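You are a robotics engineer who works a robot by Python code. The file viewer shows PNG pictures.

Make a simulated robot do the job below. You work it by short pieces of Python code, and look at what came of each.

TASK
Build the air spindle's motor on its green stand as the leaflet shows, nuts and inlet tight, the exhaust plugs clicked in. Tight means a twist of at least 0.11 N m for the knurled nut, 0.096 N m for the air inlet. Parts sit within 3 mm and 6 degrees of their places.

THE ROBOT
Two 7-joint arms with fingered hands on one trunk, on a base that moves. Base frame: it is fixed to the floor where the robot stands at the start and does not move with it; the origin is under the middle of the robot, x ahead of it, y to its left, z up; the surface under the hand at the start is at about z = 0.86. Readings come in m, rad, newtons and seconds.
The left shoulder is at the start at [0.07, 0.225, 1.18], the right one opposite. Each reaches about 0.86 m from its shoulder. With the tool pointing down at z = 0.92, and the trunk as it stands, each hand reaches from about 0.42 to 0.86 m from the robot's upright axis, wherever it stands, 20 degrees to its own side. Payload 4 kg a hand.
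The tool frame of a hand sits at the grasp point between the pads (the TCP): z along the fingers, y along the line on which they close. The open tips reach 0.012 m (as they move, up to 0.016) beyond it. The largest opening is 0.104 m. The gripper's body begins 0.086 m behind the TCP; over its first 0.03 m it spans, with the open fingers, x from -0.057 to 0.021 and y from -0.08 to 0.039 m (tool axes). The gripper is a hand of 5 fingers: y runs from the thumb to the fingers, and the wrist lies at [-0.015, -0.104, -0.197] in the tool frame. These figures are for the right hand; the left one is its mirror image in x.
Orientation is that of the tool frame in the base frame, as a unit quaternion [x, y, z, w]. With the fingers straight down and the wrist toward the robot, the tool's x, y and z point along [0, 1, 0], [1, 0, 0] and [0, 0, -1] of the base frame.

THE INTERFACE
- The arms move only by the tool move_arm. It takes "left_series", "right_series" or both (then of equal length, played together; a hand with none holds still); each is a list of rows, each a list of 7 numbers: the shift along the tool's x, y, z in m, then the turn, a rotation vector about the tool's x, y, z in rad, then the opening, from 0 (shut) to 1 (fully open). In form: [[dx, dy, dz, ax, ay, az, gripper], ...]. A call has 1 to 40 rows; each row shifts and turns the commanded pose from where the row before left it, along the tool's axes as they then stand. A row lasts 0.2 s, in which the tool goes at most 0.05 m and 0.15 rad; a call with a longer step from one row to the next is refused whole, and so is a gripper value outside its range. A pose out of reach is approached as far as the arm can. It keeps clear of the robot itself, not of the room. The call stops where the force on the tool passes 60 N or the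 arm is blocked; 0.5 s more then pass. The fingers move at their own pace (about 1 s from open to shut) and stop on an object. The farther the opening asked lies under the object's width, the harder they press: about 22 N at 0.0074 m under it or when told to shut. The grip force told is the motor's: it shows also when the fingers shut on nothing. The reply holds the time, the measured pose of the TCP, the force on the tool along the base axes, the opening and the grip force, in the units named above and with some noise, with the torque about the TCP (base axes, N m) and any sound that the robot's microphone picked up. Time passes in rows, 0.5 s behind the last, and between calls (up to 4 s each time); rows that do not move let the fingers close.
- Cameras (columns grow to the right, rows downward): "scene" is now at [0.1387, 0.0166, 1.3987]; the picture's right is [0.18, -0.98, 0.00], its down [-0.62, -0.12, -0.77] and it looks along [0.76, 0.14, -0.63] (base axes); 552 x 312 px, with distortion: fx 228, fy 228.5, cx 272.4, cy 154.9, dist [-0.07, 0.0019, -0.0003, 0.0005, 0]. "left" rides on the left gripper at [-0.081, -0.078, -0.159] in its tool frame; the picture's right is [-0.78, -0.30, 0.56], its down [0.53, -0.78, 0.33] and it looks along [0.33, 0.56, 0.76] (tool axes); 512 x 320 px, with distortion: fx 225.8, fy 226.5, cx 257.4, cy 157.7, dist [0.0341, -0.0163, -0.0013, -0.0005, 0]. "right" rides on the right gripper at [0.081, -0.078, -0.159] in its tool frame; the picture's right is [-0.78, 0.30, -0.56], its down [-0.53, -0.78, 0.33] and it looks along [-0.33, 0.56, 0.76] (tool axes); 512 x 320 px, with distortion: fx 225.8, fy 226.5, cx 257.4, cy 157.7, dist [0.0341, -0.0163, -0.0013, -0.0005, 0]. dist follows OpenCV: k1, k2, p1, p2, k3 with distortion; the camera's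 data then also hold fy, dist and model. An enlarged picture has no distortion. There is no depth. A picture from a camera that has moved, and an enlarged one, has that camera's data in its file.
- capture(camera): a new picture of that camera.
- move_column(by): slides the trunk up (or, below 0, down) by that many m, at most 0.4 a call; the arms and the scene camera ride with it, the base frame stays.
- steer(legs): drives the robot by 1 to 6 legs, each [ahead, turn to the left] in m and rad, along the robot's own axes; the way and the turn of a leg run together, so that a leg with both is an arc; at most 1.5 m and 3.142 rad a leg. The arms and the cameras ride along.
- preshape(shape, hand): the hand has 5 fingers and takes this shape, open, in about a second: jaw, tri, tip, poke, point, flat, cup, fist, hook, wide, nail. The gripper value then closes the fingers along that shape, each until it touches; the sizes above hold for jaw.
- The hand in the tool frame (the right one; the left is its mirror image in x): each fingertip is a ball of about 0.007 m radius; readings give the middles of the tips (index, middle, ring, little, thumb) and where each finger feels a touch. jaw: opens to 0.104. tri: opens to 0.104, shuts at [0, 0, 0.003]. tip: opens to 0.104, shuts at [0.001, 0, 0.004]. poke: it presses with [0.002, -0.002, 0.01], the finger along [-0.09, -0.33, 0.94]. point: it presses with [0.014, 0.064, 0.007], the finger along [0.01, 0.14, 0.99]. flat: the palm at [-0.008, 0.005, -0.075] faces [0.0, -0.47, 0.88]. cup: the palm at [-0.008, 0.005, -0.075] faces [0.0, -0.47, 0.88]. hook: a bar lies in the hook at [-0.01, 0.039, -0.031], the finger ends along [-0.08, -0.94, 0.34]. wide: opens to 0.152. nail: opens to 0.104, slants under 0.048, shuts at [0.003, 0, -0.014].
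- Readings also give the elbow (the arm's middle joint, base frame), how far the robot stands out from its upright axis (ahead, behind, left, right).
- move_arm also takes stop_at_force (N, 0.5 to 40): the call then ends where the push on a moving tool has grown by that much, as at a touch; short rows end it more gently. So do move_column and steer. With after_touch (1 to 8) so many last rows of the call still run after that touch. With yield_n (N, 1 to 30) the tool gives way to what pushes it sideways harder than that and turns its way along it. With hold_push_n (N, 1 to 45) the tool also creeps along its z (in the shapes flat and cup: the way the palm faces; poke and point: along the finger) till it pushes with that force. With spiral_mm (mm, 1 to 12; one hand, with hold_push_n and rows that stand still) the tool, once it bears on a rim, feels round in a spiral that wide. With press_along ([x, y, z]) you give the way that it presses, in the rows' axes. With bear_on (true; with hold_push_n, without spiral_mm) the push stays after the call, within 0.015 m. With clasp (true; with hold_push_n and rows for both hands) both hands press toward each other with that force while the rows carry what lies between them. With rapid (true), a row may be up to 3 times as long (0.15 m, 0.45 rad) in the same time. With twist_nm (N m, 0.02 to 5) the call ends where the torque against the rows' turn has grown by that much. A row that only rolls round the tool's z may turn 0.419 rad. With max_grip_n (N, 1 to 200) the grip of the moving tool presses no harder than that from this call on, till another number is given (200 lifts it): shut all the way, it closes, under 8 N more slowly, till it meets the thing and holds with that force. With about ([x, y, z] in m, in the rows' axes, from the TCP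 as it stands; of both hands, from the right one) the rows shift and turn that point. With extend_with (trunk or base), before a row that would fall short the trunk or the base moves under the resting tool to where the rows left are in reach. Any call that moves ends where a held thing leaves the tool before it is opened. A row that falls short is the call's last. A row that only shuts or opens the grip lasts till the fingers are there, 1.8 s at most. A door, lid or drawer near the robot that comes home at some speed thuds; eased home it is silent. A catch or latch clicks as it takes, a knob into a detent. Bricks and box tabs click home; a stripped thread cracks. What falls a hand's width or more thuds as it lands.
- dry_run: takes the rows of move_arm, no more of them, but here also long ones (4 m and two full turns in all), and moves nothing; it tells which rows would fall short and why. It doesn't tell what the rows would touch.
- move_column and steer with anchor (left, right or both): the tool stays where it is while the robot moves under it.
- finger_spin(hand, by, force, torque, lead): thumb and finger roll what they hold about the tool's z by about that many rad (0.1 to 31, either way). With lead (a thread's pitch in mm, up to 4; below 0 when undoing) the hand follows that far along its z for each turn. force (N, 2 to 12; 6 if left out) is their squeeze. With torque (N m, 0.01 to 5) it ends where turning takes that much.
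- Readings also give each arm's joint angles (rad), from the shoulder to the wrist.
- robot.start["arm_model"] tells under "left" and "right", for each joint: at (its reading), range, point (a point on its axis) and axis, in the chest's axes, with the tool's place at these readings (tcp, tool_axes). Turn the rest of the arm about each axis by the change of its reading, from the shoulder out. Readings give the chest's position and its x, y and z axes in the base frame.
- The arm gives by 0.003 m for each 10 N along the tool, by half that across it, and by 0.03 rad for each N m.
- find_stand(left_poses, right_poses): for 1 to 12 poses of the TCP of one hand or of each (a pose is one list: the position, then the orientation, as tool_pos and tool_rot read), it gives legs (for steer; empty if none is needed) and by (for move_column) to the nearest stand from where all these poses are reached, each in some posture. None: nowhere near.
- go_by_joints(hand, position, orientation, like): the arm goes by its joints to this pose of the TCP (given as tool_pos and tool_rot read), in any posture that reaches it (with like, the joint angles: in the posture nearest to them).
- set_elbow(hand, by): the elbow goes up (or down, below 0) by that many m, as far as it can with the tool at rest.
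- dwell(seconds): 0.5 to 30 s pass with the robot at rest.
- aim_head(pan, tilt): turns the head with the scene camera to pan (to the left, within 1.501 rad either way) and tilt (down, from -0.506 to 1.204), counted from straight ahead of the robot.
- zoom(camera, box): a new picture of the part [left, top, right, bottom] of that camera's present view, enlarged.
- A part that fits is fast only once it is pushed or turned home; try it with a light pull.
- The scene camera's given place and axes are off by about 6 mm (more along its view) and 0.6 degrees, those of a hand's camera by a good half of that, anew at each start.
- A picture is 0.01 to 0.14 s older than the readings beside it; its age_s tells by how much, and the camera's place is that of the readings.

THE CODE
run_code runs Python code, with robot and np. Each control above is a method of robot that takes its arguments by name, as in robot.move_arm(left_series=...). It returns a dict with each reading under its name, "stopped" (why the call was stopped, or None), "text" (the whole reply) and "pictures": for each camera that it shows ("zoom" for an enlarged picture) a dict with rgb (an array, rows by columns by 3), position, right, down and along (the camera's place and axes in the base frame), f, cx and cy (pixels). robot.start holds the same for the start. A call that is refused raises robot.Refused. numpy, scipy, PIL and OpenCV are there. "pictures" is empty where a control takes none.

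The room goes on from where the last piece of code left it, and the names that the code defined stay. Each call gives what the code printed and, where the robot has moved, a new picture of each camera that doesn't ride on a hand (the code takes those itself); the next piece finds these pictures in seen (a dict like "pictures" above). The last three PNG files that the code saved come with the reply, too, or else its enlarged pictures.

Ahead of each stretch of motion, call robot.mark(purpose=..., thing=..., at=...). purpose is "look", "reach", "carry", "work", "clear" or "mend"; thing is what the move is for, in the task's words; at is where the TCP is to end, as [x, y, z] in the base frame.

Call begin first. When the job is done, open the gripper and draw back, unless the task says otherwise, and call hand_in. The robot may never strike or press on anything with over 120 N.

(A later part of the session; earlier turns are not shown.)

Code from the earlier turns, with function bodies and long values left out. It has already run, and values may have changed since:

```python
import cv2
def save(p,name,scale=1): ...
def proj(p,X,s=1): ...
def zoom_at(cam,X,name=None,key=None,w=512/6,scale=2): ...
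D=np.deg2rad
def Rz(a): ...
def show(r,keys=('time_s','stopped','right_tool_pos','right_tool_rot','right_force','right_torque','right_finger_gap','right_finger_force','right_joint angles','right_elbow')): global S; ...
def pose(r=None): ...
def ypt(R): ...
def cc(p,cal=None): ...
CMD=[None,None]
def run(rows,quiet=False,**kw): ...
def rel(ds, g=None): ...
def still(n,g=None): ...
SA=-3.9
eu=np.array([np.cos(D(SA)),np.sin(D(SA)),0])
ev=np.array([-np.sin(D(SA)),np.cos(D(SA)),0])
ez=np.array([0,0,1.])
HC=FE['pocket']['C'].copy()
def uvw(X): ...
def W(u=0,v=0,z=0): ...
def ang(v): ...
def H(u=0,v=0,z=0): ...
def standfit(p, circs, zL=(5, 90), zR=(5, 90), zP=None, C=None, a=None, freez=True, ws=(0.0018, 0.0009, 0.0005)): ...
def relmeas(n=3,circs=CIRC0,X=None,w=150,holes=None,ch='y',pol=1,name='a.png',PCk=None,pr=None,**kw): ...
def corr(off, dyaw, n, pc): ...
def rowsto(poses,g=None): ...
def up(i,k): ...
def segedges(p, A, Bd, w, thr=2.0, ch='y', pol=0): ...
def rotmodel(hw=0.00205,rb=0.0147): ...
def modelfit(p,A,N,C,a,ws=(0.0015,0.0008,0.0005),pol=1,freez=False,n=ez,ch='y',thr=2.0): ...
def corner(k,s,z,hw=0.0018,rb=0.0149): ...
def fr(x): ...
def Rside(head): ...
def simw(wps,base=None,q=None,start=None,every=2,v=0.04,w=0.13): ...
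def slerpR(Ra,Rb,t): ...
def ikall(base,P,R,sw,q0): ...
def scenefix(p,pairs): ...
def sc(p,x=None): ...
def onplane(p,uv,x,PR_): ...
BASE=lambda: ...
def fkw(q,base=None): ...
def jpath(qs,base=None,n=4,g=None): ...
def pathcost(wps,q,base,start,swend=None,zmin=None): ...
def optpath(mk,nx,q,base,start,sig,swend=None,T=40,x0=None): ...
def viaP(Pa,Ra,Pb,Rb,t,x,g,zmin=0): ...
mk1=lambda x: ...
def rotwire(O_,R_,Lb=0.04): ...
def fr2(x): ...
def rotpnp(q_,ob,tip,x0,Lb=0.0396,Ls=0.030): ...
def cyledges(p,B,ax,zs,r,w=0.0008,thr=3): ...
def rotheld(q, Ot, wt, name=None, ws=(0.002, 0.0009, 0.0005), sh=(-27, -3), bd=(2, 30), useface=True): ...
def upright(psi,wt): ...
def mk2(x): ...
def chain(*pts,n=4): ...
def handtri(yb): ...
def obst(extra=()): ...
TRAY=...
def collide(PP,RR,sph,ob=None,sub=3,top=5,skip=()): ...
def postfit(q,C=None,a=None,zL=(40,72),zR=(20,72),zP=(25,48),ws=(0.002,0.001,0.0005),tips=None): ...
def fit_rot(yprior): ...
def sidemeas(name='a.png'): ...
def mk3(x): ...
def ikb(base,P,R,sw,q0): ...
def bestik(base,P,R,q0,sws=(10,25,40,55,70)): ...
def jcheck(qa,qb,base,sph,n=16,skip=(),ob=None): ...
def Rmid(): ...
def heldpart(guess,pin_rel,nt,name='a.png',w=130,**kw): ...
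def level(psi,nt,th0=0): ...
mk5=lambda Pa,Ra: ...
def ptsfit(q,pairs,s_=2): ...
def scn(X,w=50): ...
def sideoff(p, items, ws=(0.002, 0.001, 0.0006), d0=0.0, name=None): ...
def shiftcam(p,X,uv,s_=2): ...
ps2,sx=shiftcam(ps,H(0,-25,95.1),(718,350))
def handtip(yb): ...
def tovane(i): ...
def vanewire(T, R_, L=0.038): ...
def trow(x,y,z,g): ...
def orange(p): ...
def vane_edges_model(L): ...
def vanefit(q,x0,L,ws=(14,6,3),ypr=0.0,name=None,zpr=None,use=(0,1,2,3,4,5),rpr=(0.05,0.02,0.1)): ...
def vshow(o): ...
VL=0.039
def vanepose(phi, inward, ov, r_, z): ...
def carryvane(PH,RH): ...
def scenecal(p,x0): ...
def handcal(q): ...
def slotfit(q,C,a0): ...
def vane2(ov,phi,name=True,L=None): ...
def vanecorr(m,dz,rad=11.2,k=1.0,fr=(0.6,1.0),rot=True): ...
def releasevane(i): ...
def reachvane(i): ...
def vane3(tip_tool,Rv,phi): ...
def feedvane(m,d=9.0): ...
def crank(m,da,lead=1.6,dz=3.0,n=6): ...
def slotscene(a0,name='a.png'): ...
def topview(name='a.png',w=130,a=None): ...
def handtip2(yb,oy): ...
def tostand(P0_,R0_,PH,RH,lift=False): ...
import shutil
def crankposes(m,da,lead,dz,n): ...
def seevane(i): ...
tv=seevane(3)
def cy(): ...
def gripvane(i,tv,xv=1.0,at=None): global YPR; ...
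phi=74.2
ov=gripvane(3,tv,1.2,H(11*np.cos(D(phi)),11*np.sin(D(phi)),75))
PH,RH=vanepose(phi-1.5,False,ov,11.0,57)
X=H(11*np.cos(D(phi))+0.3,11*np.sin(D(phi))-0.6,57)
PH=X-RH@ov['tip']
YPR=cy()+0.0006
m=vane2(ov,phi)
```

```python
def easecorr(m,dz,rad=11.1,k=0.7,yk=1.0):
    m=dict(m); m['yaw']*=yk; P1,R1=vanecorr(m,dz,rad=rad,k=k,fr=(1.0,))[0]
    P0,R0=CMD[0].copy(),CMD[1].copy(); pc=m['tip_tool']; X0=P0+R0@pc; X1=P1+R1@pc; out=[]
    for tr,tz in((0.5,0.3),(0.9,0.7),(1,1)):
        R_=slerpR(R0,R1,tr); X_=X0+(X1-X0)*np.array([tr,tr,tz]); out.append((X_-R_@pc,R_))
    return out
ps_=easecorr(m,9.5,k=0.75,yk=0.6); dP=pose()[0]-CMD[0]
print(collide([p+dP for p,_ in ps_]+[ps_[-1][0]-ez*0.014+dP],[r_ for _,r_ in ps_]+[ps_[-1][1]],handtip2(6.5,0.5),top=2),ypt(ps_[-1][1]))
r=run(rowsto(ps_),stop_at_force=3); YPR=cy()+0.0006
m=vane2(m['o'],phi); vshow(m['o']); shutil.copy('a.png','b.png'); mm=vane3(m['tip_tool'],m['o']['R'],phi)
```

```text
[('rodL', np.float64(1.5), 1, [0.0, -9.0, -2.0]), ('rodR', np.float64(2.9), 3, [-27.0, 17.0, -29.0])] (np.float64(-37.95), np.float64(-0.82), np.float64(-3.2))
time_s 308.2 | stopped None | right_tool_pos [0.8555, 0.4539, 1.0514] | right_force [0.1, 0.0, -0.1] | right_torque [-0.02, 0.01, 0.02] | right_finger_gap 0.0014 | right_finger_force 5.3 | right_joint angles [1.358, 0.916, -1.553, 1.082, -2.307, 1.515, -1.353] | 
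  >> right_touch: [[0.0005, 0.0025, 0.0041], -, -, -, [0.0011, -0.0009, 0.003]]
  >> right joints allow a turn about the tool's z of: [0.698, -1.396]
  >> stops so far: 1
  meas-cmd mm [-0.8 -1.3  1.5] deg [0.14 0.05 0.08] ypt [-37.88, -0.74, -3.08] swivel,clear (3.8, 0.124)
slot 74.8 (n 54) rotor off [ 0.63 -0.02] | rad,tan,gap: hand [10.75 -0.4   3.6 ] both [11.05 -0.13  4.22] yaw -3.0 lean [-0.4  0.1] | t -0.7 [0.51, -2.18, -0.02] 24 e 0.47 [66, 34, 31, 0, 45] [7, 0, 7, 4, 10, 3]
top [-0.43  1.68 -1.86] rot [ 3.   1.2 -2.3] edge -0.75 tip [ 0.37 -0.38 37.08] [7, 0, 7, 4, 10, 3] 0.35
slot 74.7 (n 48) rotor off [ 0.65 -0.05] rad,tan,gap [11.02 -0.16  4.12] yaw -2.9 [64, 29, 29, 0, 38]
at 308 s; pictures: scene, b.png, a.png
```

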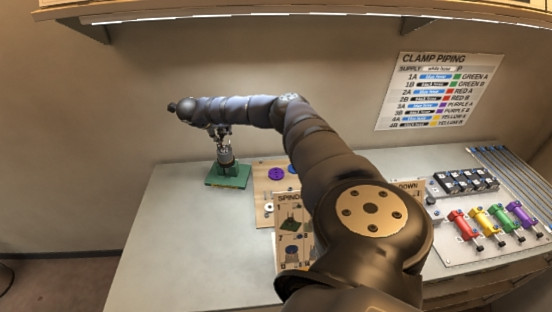

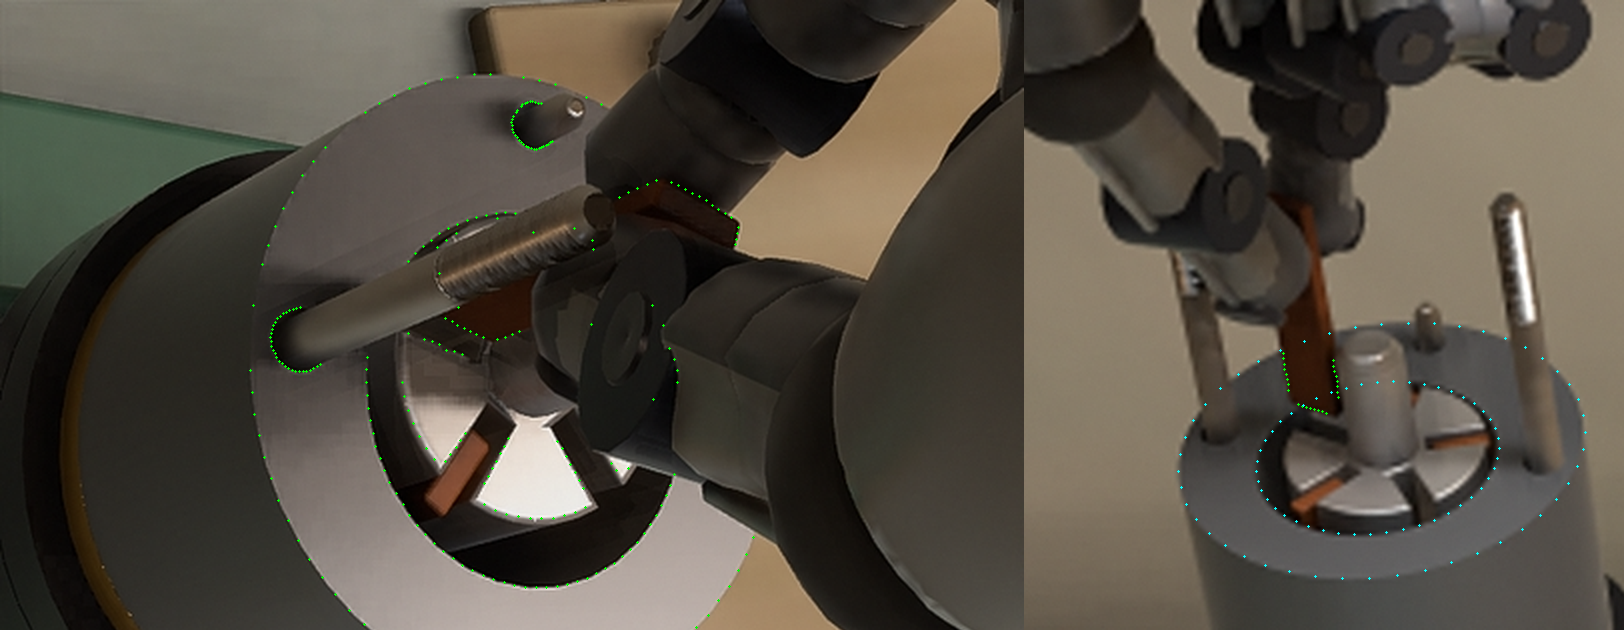

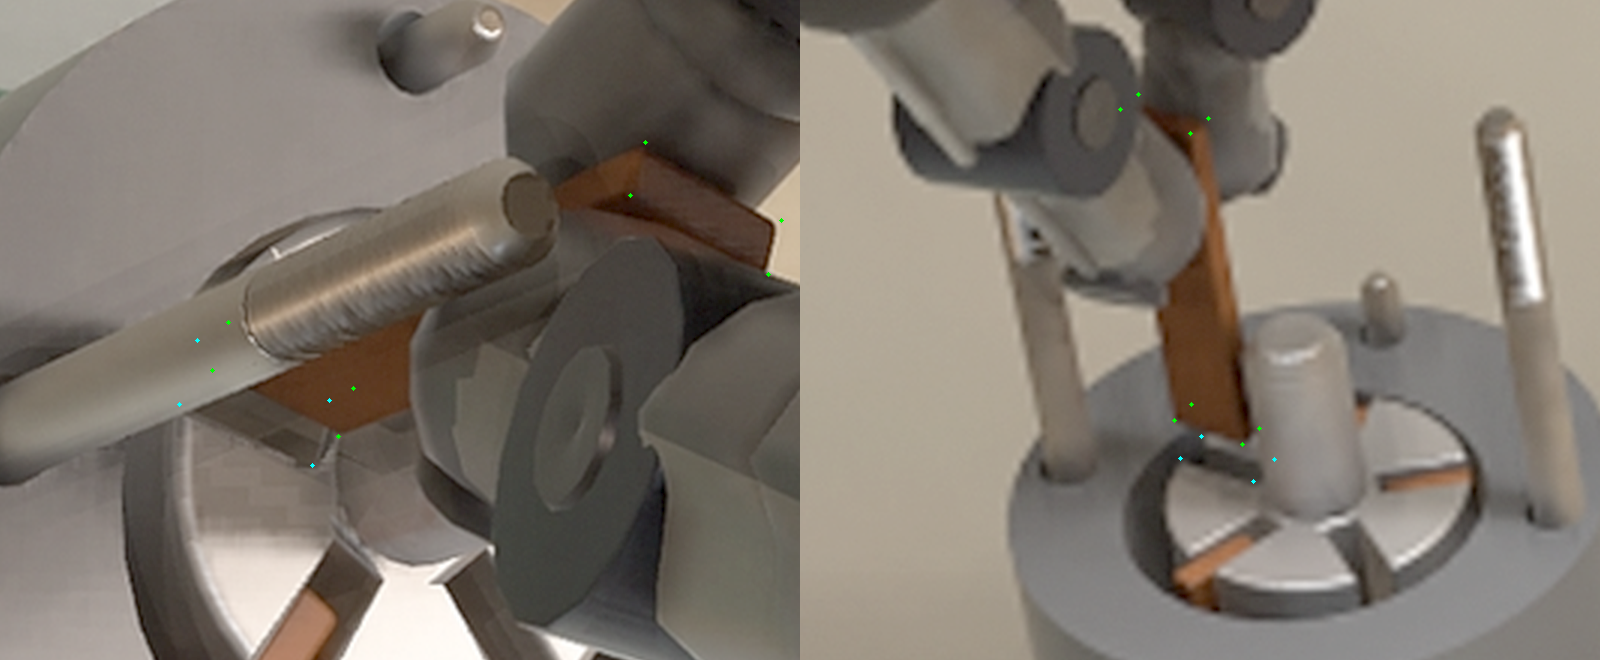

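```python
tt=m['tip_tool']; Rv_=m['o']['R']
r=feedvane(m,d=9.0)
m=vane3(tt,Rv_,phi)
dP=pose()[0]-CMD[0]
ps_=crankposes(m,30,3,3,6)
for i in range(1,6): print(i,collide([ps_[i-1][0]+dP,ps_[i][0]+dP],[ps_[i-1][1],ps_[i][1]],handtip2(6.5,0.5),top=2))
```

```text
time_s 309.9 | stopped None | right_tool_pos [0.8553, 0.4559, 1.0369] | right_force [0.3, -0.2, 0.3] | right_torque [-0.02, 0.0, 0.03] | right_finger_gap 0.0 | right_finger_force 5.2 | right_joint angles [1.335, 0.908, -1.557, 1.066, -2.311, 1.492, -1.34] | 
  >> right_touch: [[0.0006, 0.0014, 0.0037], -, -, -, [-0.0002, -0.0008, 0.0025]]
  >> right joints allow a turn about the tool's z of: [0.524, -1.396]
  >> stops so far: 1
  meas-cmd mm [-0.9  0.6  0.2] deg [0.14 0.05 0.08] ypt [-37.88, -0.74, -3.08] swivel,clear (4.6, 0.119)
[[0.0006, 0.0014, 0.0037], None, None, None, [-0.0002, -0.0008, 0.0025]]
slot 74.5 (n 42) rotor off [ 0.63 -0.12] rad,tan,gap [10.53 -0.1  -9.23] yaw -2.6 [37, 29, 30, 0, 39]
1 [('rodR', np.float64(3.3), 1, [-27.0, 17.0, -29.0]), ('rodL', np.float64(3.6), 1, [1.0, 7.0, 4.0])]
2 [('rodL', np.float64(2.4), 1, [2.0, 11.0, -2.0]), ('rodR', np.float64(3.8), 1, [-27.0, 17.0, -29.0])]
3 [('rodL', np.float64(1.4), 1, [5.0, 18.0, -22.0]), ('rodR', np.float64(4.5), 1, [-27.0, 17.0, -29.0])]
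4 [('rodL', np.float64(-0.3), 1, [5.0, 18.0, -22.0]), ('rodR', np.float64(5.6), 1, [-27.0, 10.0, -34.0])]
5 [('rodL', np.float64(-2.0), 1, [5.0, 18.0, -22.0]), ('rodR', np.float64(5.8), 1, [-27.0, 10.0, -34.0])]
at 310 s; pictures: scene, a.png
```

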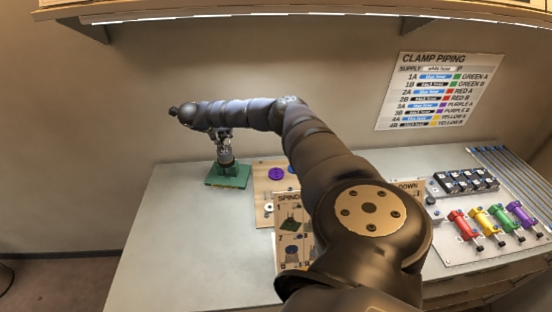

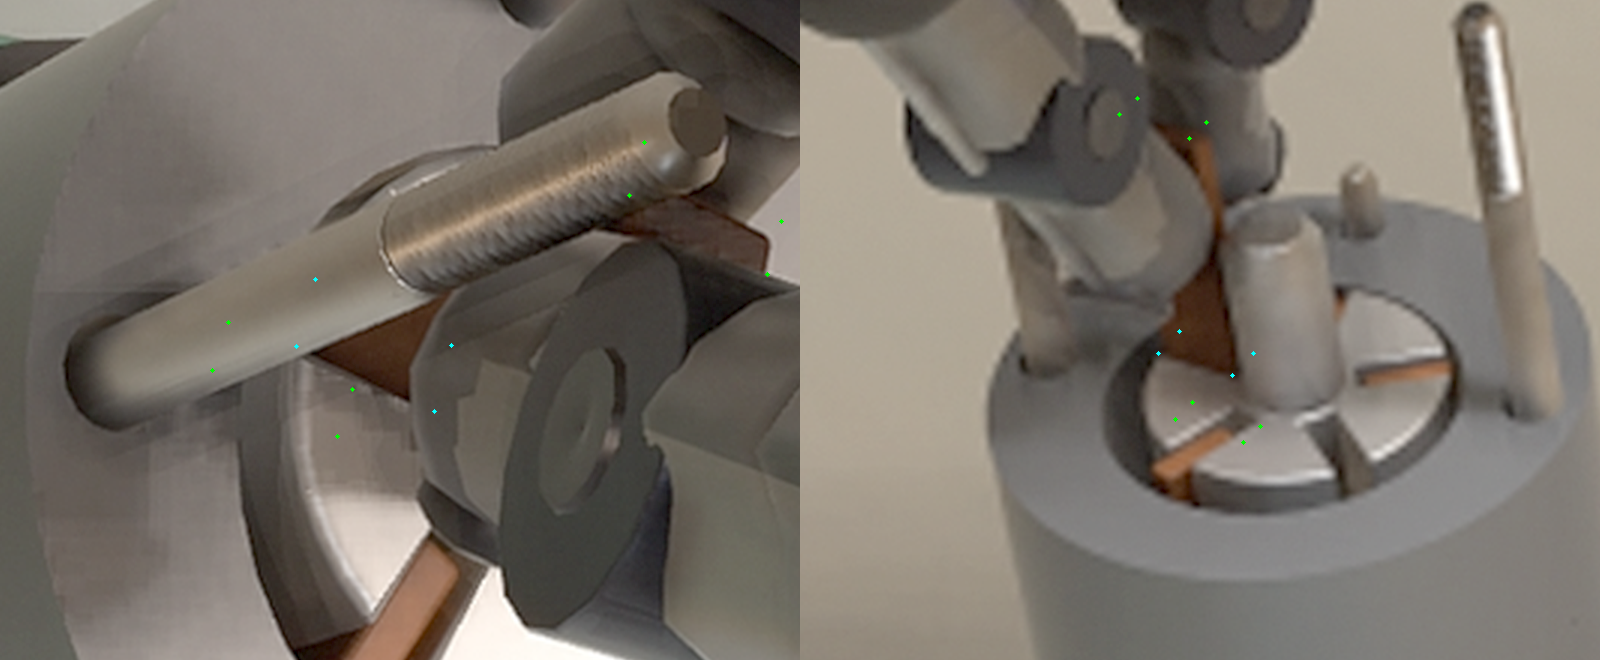

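```python
ps_=crankposes(m,27,3.2,2,6)
robot.mark(purpose='work',thing='rotor (turn it by vane 4)',at=[float(x) for x in ps_[-1][0]])
r=crank(m,27,lead=3.2,dz=2,n=6)
m=vane3(tt,Rv_,100)
```

```text
time_s 311.5 | stopped None | right_tool_pos [0.8488, 0.457, 1.0364] | right_force [0.1, 0.1, 0.6] | right_torque [-0.02, 0.02, -0.02] | right_finger_gap 0.0 | right_finger_force 5.5 | right_joint angles [1.319, 1.091, -1.58, 1.323, -2.353, 1.22, -1.618] | 
  >> right_touch: [[0.0016, 0.0017, 0.0048], -, -, -, [0.0003, -0.001, 0.003]]
  >> right joints allow a turn about the tool's z of: [1.222, -0.873]
  >> stops so far: 1
  meas-cmd mm [0.6 0.3 1.7] deg [ 0.08  0.11 -0.06] ypt [-11.01, -0.76, -3.08] swivel,clear (6.8, 0.126)
[[0.0009, 0.007, 0.0048], [-0.008, -0.0035, -0.0572], [-0.0251, -0.0049, -0.0645], [-0.0367, -0.0064, -0.0689], [0.0002, -0.0068, 0.0033]] [[0.0016, 0.0017, 0.0048], None, None, None, [0.0003, -0.001, 0.003]]
slot 95.9 (n 21) rotor off [-1.52  0.04] rad,tan,gap [  8.18   0.47 -14.41] yaw 2.9 [10, 2, 31, 5, 18]
at 312 s; pictures: scene, a.png
```

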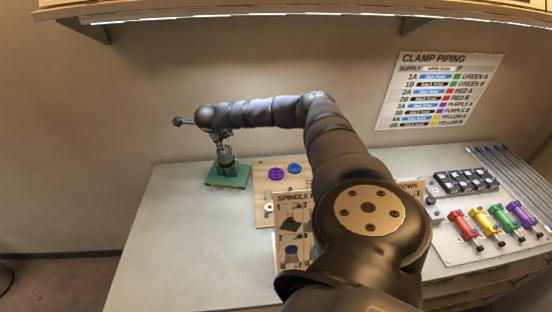

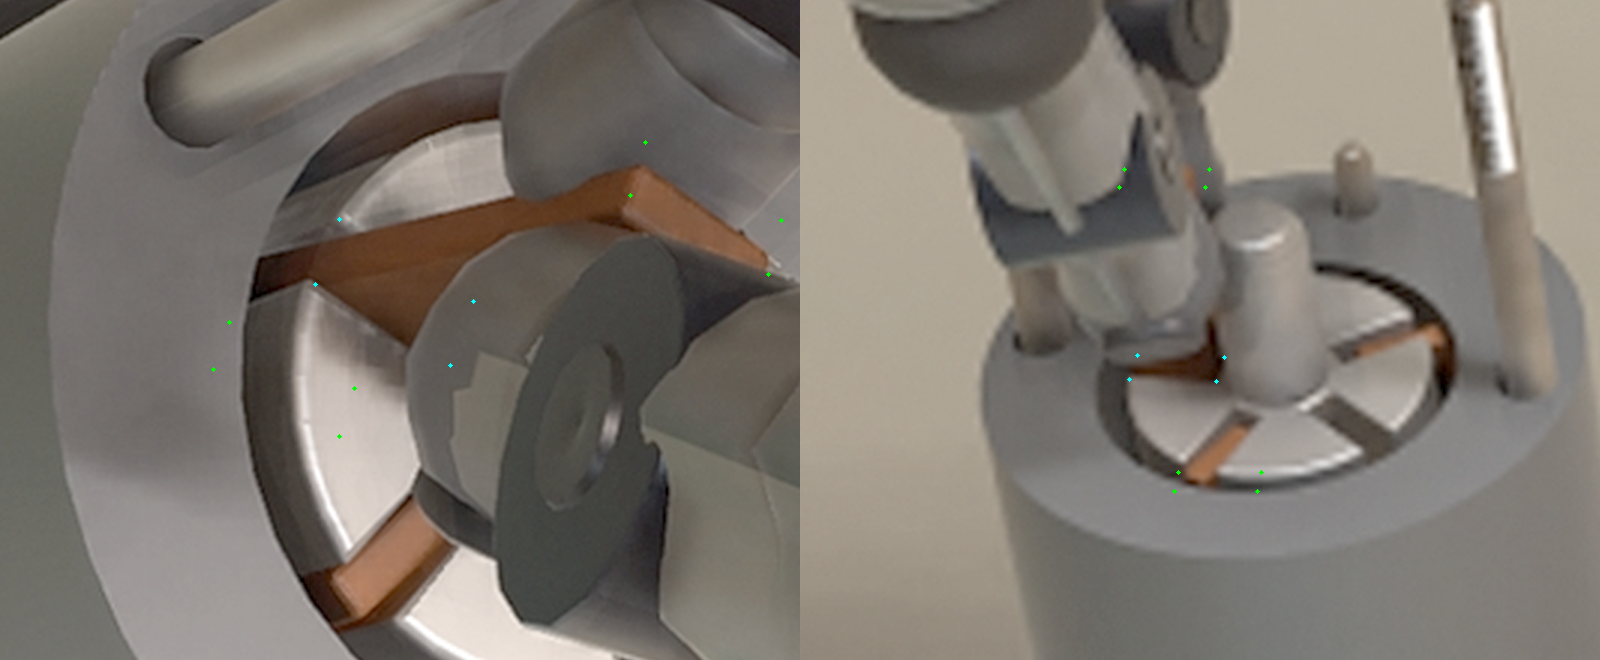

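```python
def scenetop(name='a.png',z=45.3):
    p=scn(H(0,0,50),30); xs,e=scenecal(p,sx); ps=sc(p,xs)
    n=700; res=0.00007; g_=(np.arange(n)-(n-1)/2)*res
    X=H(0,0,z)+(-g_[:,None,None])*eu+(-g_[None,:,None])*ev; uv=proj(cc(ps),X.reshape(-1,3)).astype(np.float32).reshape(n,n,2)
    im=cv2.remap(np.asarray(ps['rgb']).astype(np.uint8),uv[...,0],uv[...,1],cv2.INTER_CUBIC); im=np.clip((im/255.)**0.7*255,0,255).astype(np.uint8)
    px=lambda r_,a_:(int(round(349.5-r_*np.sin(D(a_))/res)),int(round(349.5-r_*np.cos(D(a_))/res)))
    for a_ in range(0,360,10):
        cv2.line(im,px(0.0155,a_),px(0.0168 if a_%30 else 0.018,a_),(0,255,0),1)
        if a_%30==0: cv2.putText(im,str(a_),px(0.0205,a_),0,0.45,(255,255,0),1)
    cv2.drawMarker(im,(350,350),(255,0,0),cv2.MARKER_CROSS,12,1)
    save({'rgb':im},name); return ps
ps=scenetop()
for off in(-1,-2.5):
    f_=slotfit(ps,HC+W(off,0,0),-118); print(f_['a']-SA,f_['n'],uvw(f_['C']-HC)*1e3)
```

```text
-120.31017517282922 41 [-1.3869 -0.4795 45.2   ]
-121.12838022001009 50 [-2.9349 -0.3093 45.2   ]
at 312 s; pictures: a.png
```

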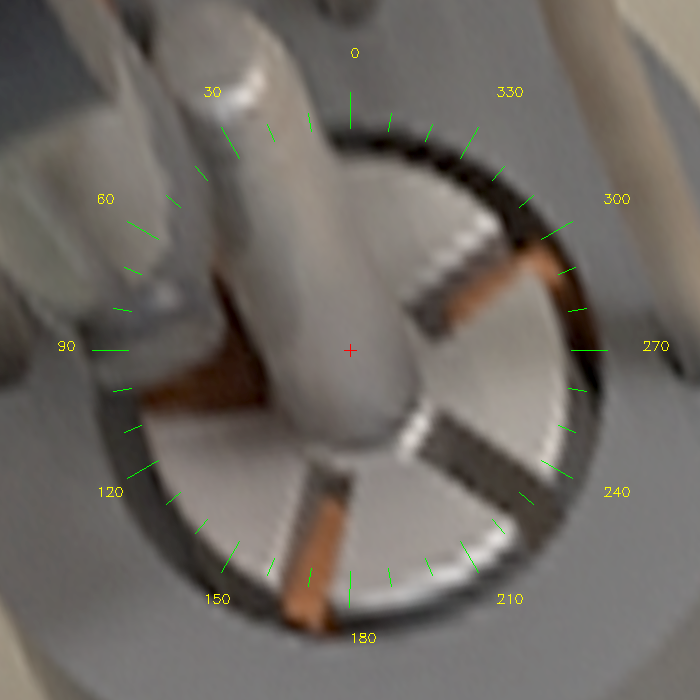

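```python
P,R=CMD[0].copy(),CMD[1].copy(); Q=Rz(D(3)); pcv=np.array([0.0,0.0005,0.0035]); X=P+R@pcv+W(2.0,-0.3,0); R2=Q@R
r=run(rowsto([(X-R2@pcv,R2)]),stop_at_force=3)
q,fs=releasevane(3)
shutil.copy('a.png','b.png')
q,fs=topview(); f_=slotfit(q,fs['C'],-120); print(f_['a']-fs['pin'],f_['n'],uvw(f_['C']-fs['C'])*1e3)
```

```text
time_s 312.2 | stopped None | right_tool_pos [0.8498, 0.4547, 1.0356] | right_force [0.9, -0.1, 0.2] | right_torque [0.0, 0.0, -0.01] | right_finger_gap 0.0 | right_finger_force 5.3 | right_joint angles [1.318, 1.105, -1.58, 1.328, -2.349, 1.176, -1.665] | 
  >> right_touch: [[0.002, 0.0019, 0.0049], -, -, -, [-0.0004, -0.0008, 0.0029]]
  >> right joints allow a turn about the tool's z of: [1.222, -0.873]
  >> stops so far: 1
  meas-cmd mm [-0.2 -1.1  0.9] deg [-0.08  0.23  0.02] ypt [-7.93, -0.93, -2.99] swivel,clear (7.0, 0.127)
time_s 314.1 | stopped None | right_tool_pos [0.85, 0.4552, 1.0784] | right_force [-0.3, -0.6, 0.0] | right_torque [0.02, 0.02, -0.01] | right_finger_gap 0.0075 | right_finger_force 0.0 | right_joint angles [1.384, 1.136, -1.546, 1.372, -2.321, 1.255, -1.724] | 
  >> right joints allow a turn about the tool's z of: [1.222, -0.873]
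  >> stops so far: 1
  meas-cmd mm [-0.  -0.6  1.4] deg [0.08 0.22 0.02] ypt [-7.93, -0.77, -2.98] swivel,clear (3.8, 0.138)
[0.8504 0.4455 0.9633] -17.518863328386097 [93, 33, 75]
-121.51219989670699 82 [-0.8986  0.0918 45.2   ]
at 314 s; pictures: scene, b.png, a.png
```

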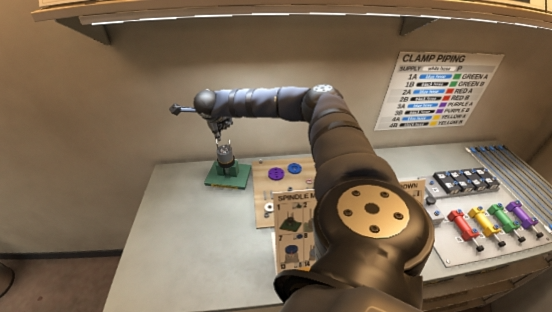

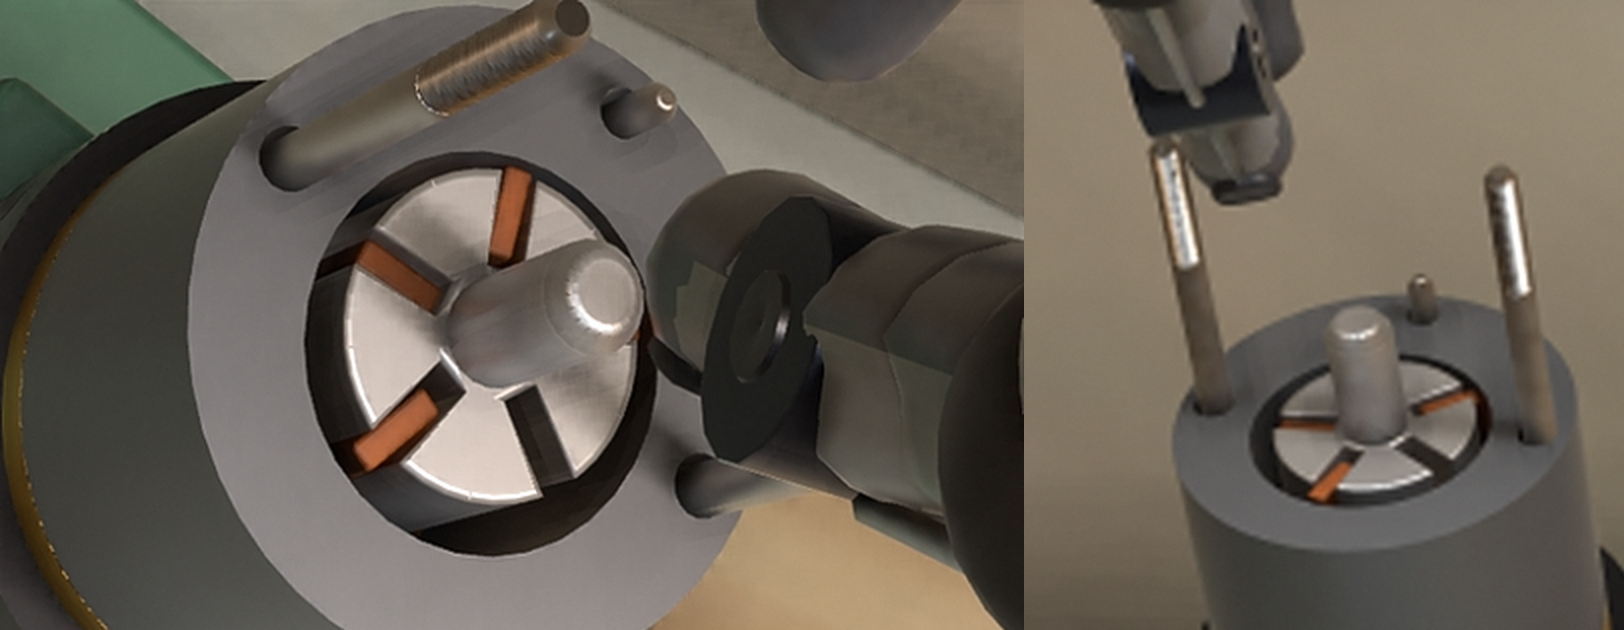

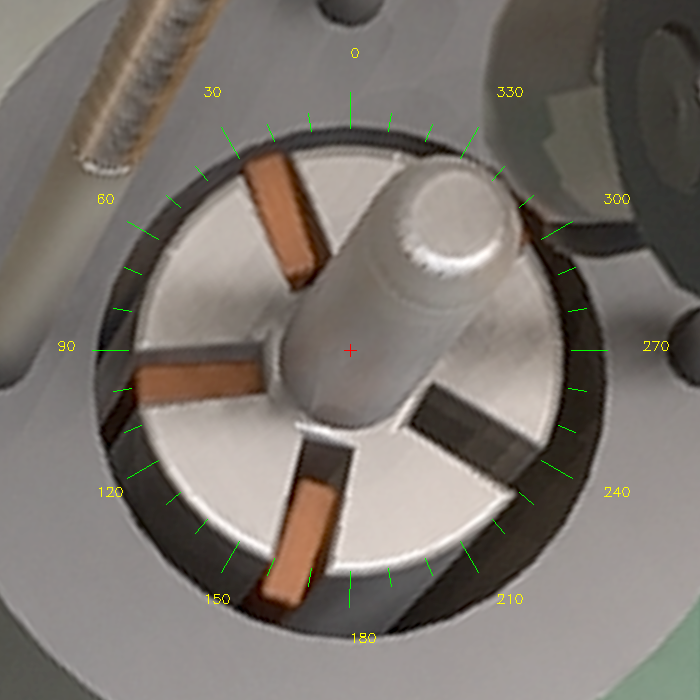

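```python
r=reachvane(4); tv=seevane(4)
```

```text
{'n': 25, 'mg': np.float64(0.23), 'elb': np.float64(-0.048), 'clr': np.float64(0.099), 'err': np.float64(0.0), 'wall': np.float64(0.053), 'sw': 51, 'q': array([ 1.01,  1.68, -1.96,  1.23, -0.91,  1.36,  0.17])} [('rodL', np.float64(11.1), 1, [1.0, 15.0, 4.0]), ('v5', np.float64(12.0), 25, [1.0, 15.0, 4.0])]
time_s 319.8 | stopped None | right_tool_pos [0.6132, 0.0526, 0.9269] | right_force [-0.1, -0.3, -1.1] | right_torque [-0.02, 0.02, 0.02] | right_finger_gap 0.013 | right_finger_force 0.1 | right_joint angles [0.93, 1.66, -1.888, 1.22, -0.902, 1.363, 0.161] | 
  >> right joints allow a turn about the tool's z of: [5.585, -2.443]
  >> stops so far: 1
  meas-cmd mm [ 1.9 -0.5  0.7] deg [0.17 0.16 0.04] ypt [176.84, -0.16, -0.17] swivel,clear (50.9, 0.102)
expected [-1.46  2.02 20.36] top [-2.17  0.89 20.36] rot [ 0. -0. -0.] edge -0.73 tip [-2.18  0.89 36.36] [24, 10, 3] 0.04
at 320 s; pictures: scene, a.png
```

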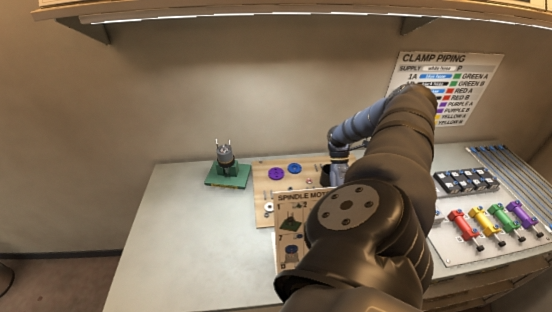

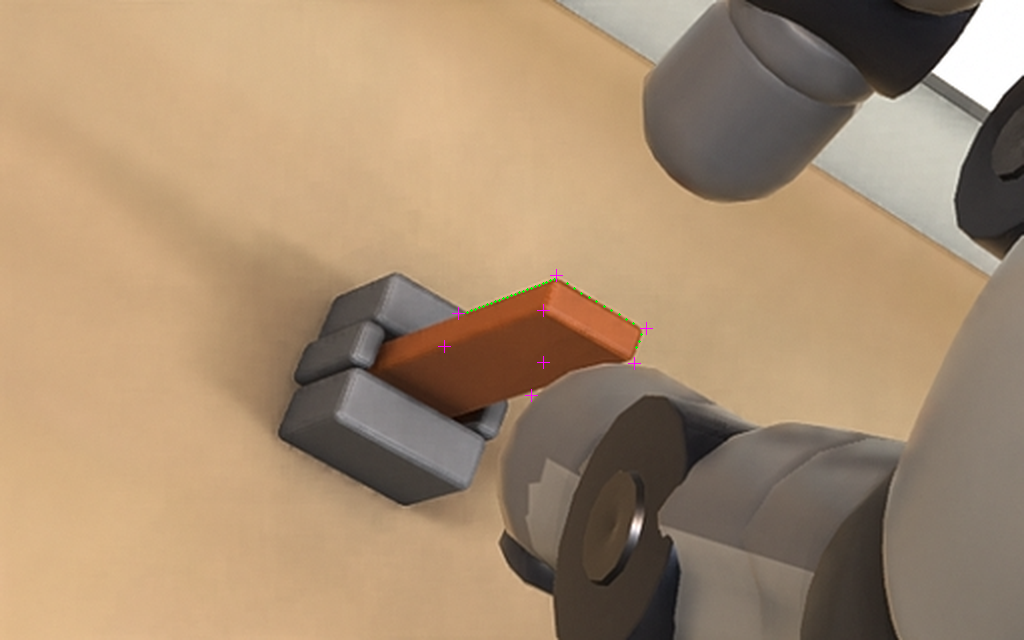

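```python
phi=-121.5
ov=gripvane(4,np.array([-1.9,0.2,tv[2]-0.4]),-0.3,H(11*np.cos(D(phi)),11*np.sin(D(phi)),75))
for z in(57,37):
    PH,RH=vanepose(phi+2,True,ov,11.0,z); X=H(11*np.cos(D(phi))-0.9,11*np.sin(D(phi)),z); PH=X-RH@ov['tip']
    print(z,ypt(RH),collide([PH+ez*0.02,PH],[RH,RH],handtip2(6.5,YPR*1e3-0.6),top=2))
```

```text
time_s 322.2 | stopped None | right_tool_pos [0.6113, 0.0528, 0.9048] | right_force [-1.1, 0.5, -0.3] | right_torque [-0.03, 0.05, -0.01] | right_finger_gap 0.0001 | right_finger_force 4.6 | right_joint angles [0.894, 1.602, -1.927, 1.169, -0.848, 1.312, 0.122] | 
  >> right_mean force: [-0.11, -0.21, 0.13]
  >> right_touch: [[0.0007, -0.0005, 0.0042], -, -, -, [0.001, -0.003, 0.0025]]
  >> right joints allow a turn about the tool's z of: [5.236, -2.443]
  >> stops so far: 1
  meas-cmd mm [-0.9 -1.3  0.7] deg [0.11 0.1  0.02] ypt [176.84, -0.16, -0.17] swivel,clear (55.1, 0.093)
[[0.0007, -0.0005, 0.0042], None, None, None, [0.001, -0.003, 0.0025]]
time_s 323.2 | stopped None | right_tool_pos [0.6109, 0.0532, 0.9305] | right_force [1.2, 0.4, 0.5] | right_torque [0.01, -0.03, 0.0] | right_finger_gap 0.0001 | right_finger_force 5.0 | right_joint angles [0.918, 1.672, -1.869, 1.236, -0.911, 1.363, 0.168] | 
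  >> right_touch: [[0.0013, -0.0001, 0.0039], -, -, -, [0.001, -0.0028, 0.0026]]
  >> right joints allow a turn about the tool's z of: [5.585, -2.443]
  >> stops so far: 1
  meas-cmd mm [-1.3 -0.9  1.4] deg [0.02 0.02 0.02] ypt [176.84, -0.08, -0.08] swivel,clear (50.5, 0.103)
[[0.0013, -0.0001, 0.0039], None, None, None, [0.001, -0.0028, 0.0026]]
top [-1.65 -0.63 -2.58] rot [ 2.1  0.1 -5. ] edge -1.22 tip [-1.62 -2.04 36.39] [19, 5, 10, 2, 10, 3] 0.22
57 (np.float64(-52.08), np.float64(-0.04), np.float64(-2.08)) [('rodR', np.float64(3.5), 1, [2.0, 9.0, -2.0]), ('rodL', np.float64(20.3), 1, [0.0, -13.0, -6.0])]
37 (np.float64(-52.08), np.float64(-0.04), np.float64(-2.08)) [('rodR', np.float64(-1.1), 1, [-10.0, 22.0, -27.0]), ('housing', np.float64(17.3), 1, [1.0, 5.0, 4.0])]
at 323 s; pictures: scene, a.png
```

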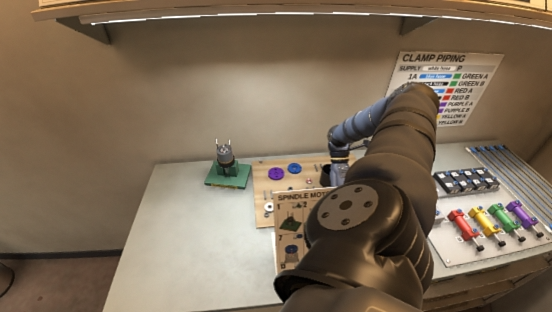

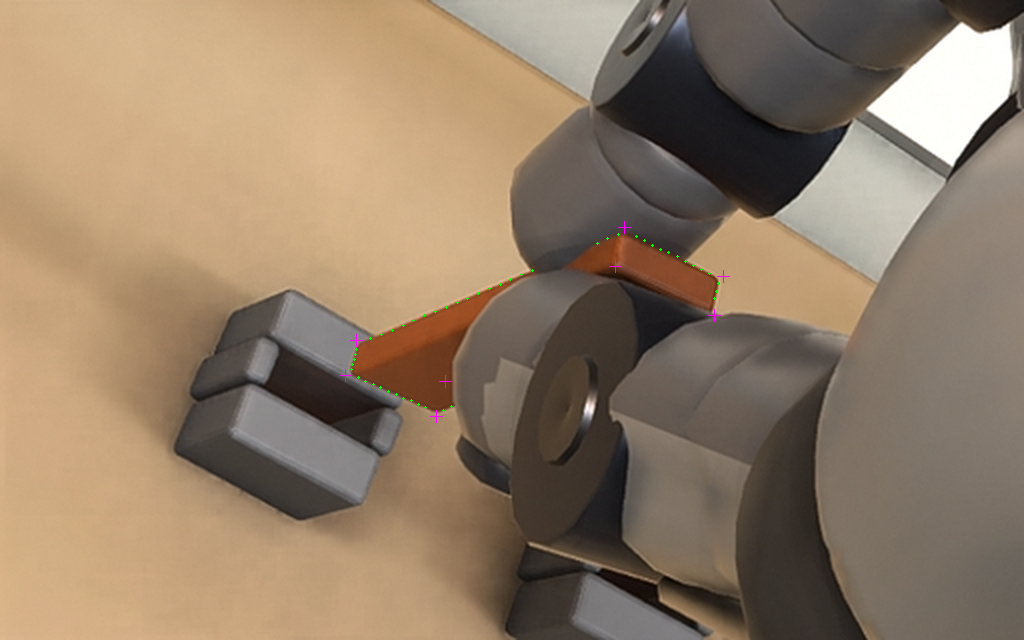

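```python
PH,RH=vanepose(phi+2,True,ov,11.0,56); X=H(11*np.cos(D(phi))-0.9,11*np.sin(D(phi)),56); PH=X-RH@ov['tip']
r=carryvane(PH,RH); YPR=cy()+0.0006; print(YPR)
m=vane2(ov,phi); vshow(m['o'])
```

```text
time_s 328.7 | stopped None | right_tool_pos [0.8424, 0.4369, 1.0573] | right_force [-0.4, 0.0, 0.4] | right_torque [0.02, 0.0, 0.01] | right_finger_gap 0.0001 | right_finger_force 4.6 | right_joint angles [1.358, 0.911, -1.531, 1.063, -2.251, 1.655, -1.175] | 
  >> right_touch: [[0.0016, -0.001, 0.0038], -, -, -, [0.0009, -0.0045, 0.0031]]
  >> right joints allow a turn about the tool's z of: [0.524, -1.571]
  >> stops so far: 1
  meas-cmd mm [-0.7 -0.7  0.9] deg [ 0.15 -0.   -0.  ] ypt [-52.08, 0.05, -1.96] swivel,clear (2.8, 0.129)
-0.00215
slot -121.6 (n 77) rotor off [-0.5  0.2] | rad,tan,gap: hand [12.55 -1.88 12.18] both [13.13 -1.37 10.91] yaw 1.3 lean [-1.1  1.3] | t 1.5 [-0.54, 0.29, 0.07] 24 e 0.34 [84, 35, 30, 22, 62] [12, 5, 6, 2, 7, 3]
top [-0.52 -1.76 -3.62] rot [ 3.2 -1.  -4.4] edge -1.51 tip [-1.27 -3.9  35.32] [12, 5, 6, 2, 7, 3] 0.5
at 329 s; pictures: scene, a.png
```

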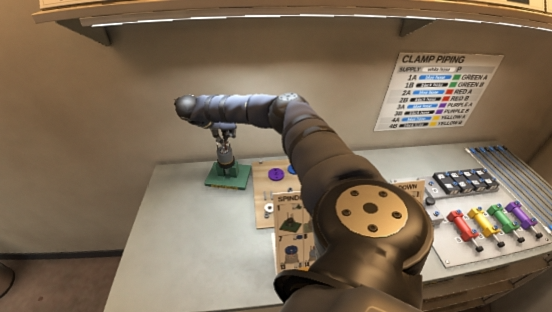

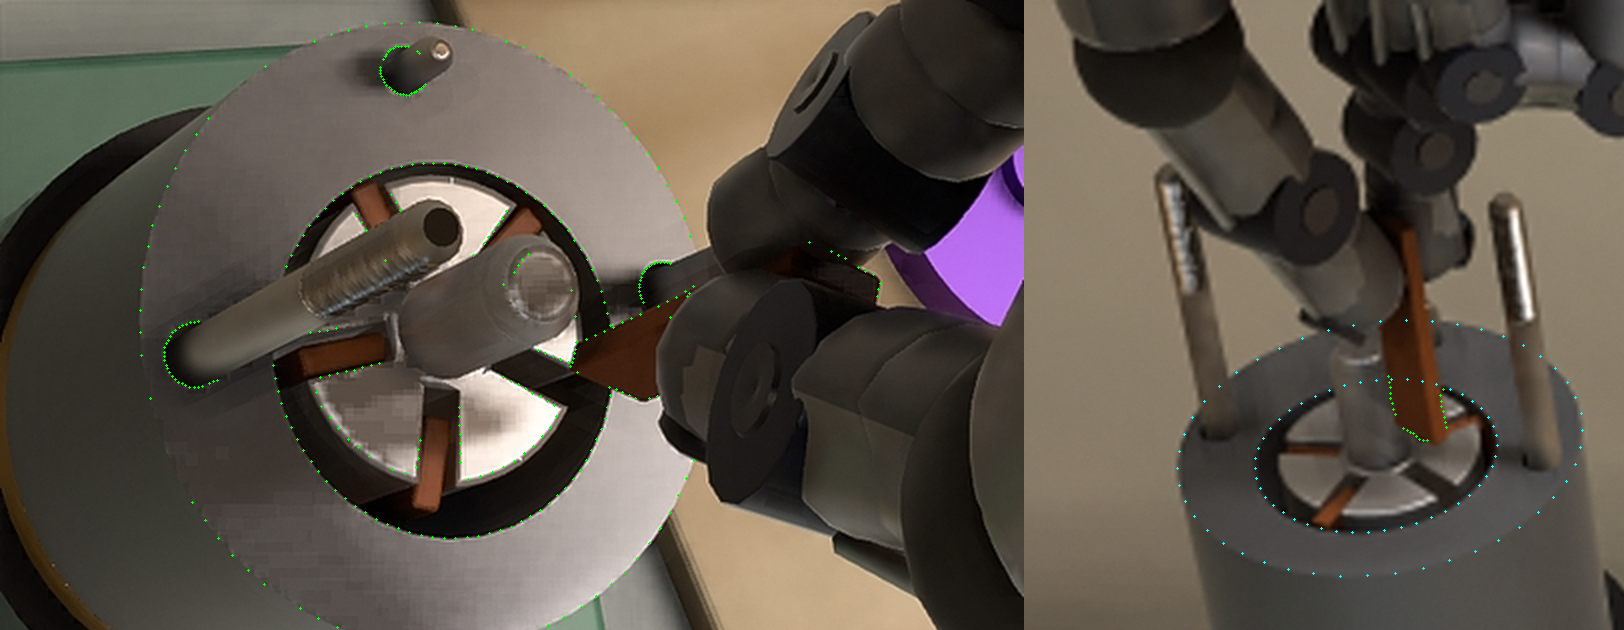

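```python
ps_=easecorr(m,7.5,k=0.8,yk=0.0); dP=pose()[0]-CMD[0]
print(collide([p+dP for p,_ in ps_]+[ps_[-1][0]-ez*0.010+dP],[r_ for _,r_ in ps_]+[ps_[-1][1]],handtip2(6.5,-2.7),top=2),ypt(ps_[-1][1]))
r=run(rowsto(ps_),stop_at_force=3); YPR=cy()+0.0010
m=vane2(m['o'],phi); vshow(m['o']); mm=vane3(m['tip_tool'],m['o']['R'],phi)
```

```text
[('rodR', np.float64(0.9), 3, [-10.0, 22.0, -27.0]), ('rodL', np.float64(18.1), 3, [1.0, -18.0, -22.0])] (np.float64(-52.13), np.float64(1.13), np.float64(-3.24))
time_s 329.6 | stopped None | right_tool_pos [0.8432, 0.4385, 1.0485] | right_force [-0.8, -1.0, -1.2] | right_torque [0.04, 0.0, -0.02] | right_finger_gap 0.0001 | right_finger_force 5.1 | right_joint angles [1.34, 0.909, -1.539, 1.075, -2.272, 1.641, -1.141] | 
  >> right_touch: [[0.0013, -0.0009, 0.0035], -, -, -, [0.001, -0.0039, 0.0027]]
  >> right joints allow a turn about the tool's z of: [0.698, -1.571]
  >> stops so far: 1
  meas-cmd mm [-0.5  0.8 -0.8] deg [-0.03  0.3  -0.1 ] ypt [-52.21, 0.88, -3.09] swivel,clear (3.5, 0.126)
slot -121.5 (n 63) rotor off [-0.45  0.26] | rad,tan,gap: hand [12.38 -0.79  2.17] both [12.25 -0.92  2.47] yaw 1.4 lean [0.4 0.5] | t -0.4 [-0.96, 0.3, 0.01] 24 e 0.37 [81, 35, 30, 16, 53] [11, 5, 10, 3, 7, 3]
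top [-1.47 -1.06 -1.82] rot [ 3.6 -0.5 -4.6] edge -1.26 tip [-1.89 -3.53 37.1 ] [11, 5, 10, 3, 7, 3] 0.4
slot -121.6 (n 61) rotor off [-0.44  0.23] rad,tan,gap [12.23 -0.87  2.44] yaw 1.5 [82, 23, 29, 16, 32]
at 330 s; pictures: scene, a.png
```

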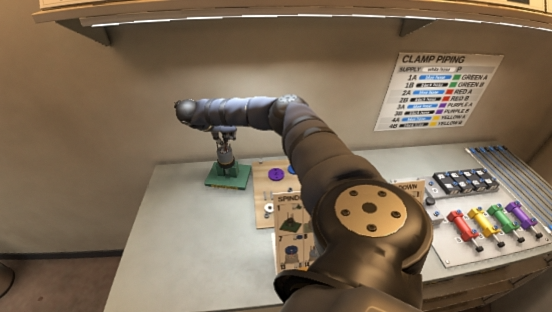

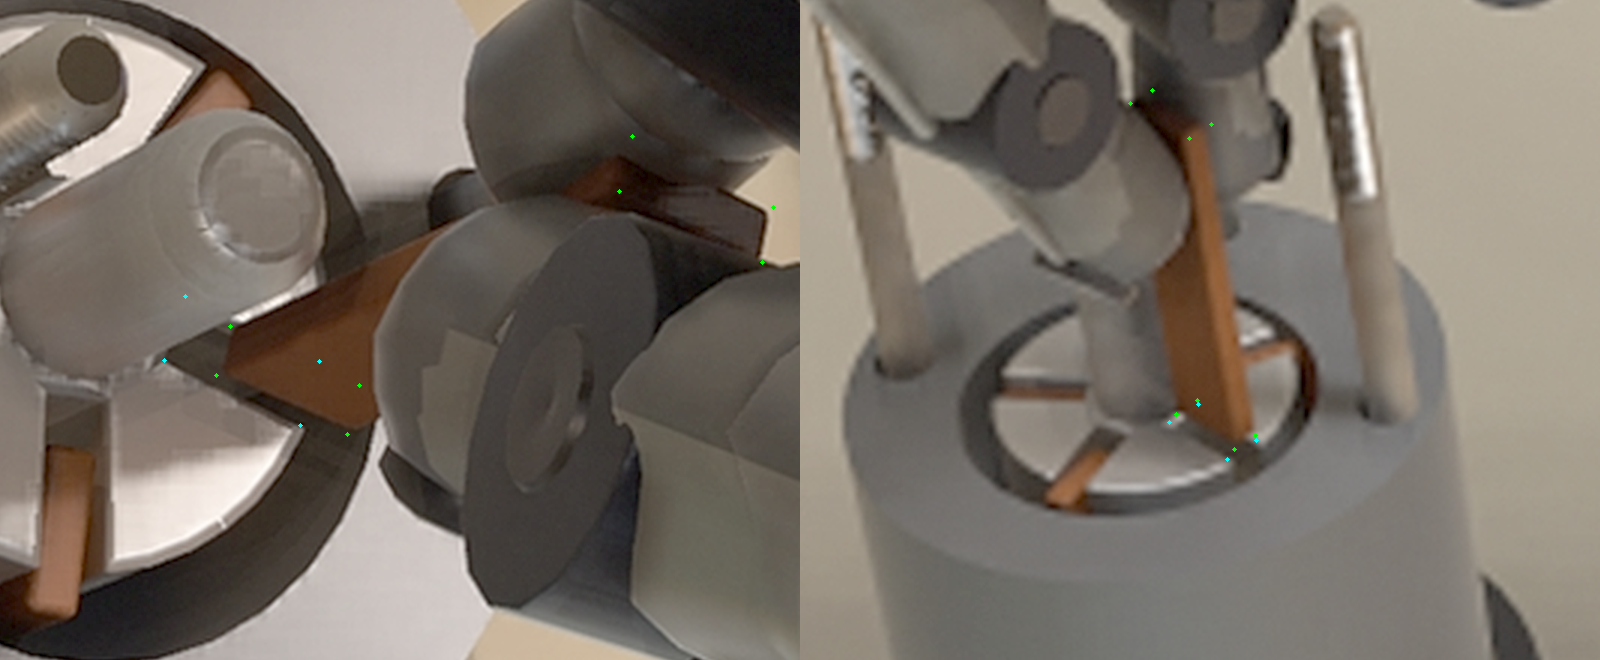

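```python
tt=m['tip_tool']; Rv_=m['o']['R']
dz=m['both'][2]+7.5
r=run(rowsto(vanecorr(m,dz,rad=11.1,k=0.9,fr=np.array([0.2,0.9,2,3.5,5.5,8,dz])/dz,rot=False)),stop_at_force=2.5)
m=vane3(tt,Rv_,phi)
```

```text
time_s 331.5 | stopped stopped in row 7 (right hand): the force on the tool changed by as much as was asked; the commanded pose now lies on the row's line, as far along as the tool got | right_tool_pos [0.8443, 0.4391, 1.0451] | right_force [-0.4, -1.1, -1.1] | right_torque [0.05, 0.01, -0.03] | right_finger_gap 0.0001 | right_finger_force 5.0 | right_joint angles [1.335, 0.901, -1.541, 1.058, -2.272, 1.63, -1.143] | 
  >> right_touch: [[0.0013, -0.0008, 0.0039], -, -, -, [0.001, -0.0042, 0.0031]]
  >> right joints allow a turn about the tool's z of: [0.698, -1.571]
  >> stops so far: 1
  >> stopped in row 7 (right hand): the force on the tool changed by as much as was asked; the commanded pose now lies on the row's line, as far along as the tool got
  meas-cmd mm [-0.8  1.3  5.8] deg [ 0.22  0.26 -0.2 ] ypt [-52.32, 1.07, -2.91] swivel,clear (3.7, 0.124)
slot -121.4 (n 51) rotor off [-0.38  0.25] rad,tan,gap [10.13 -0.18 -2.08] yaw 1.3 [75, 20, 26, 0, 23]
at 331 s; pictures: scene, a.png
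```

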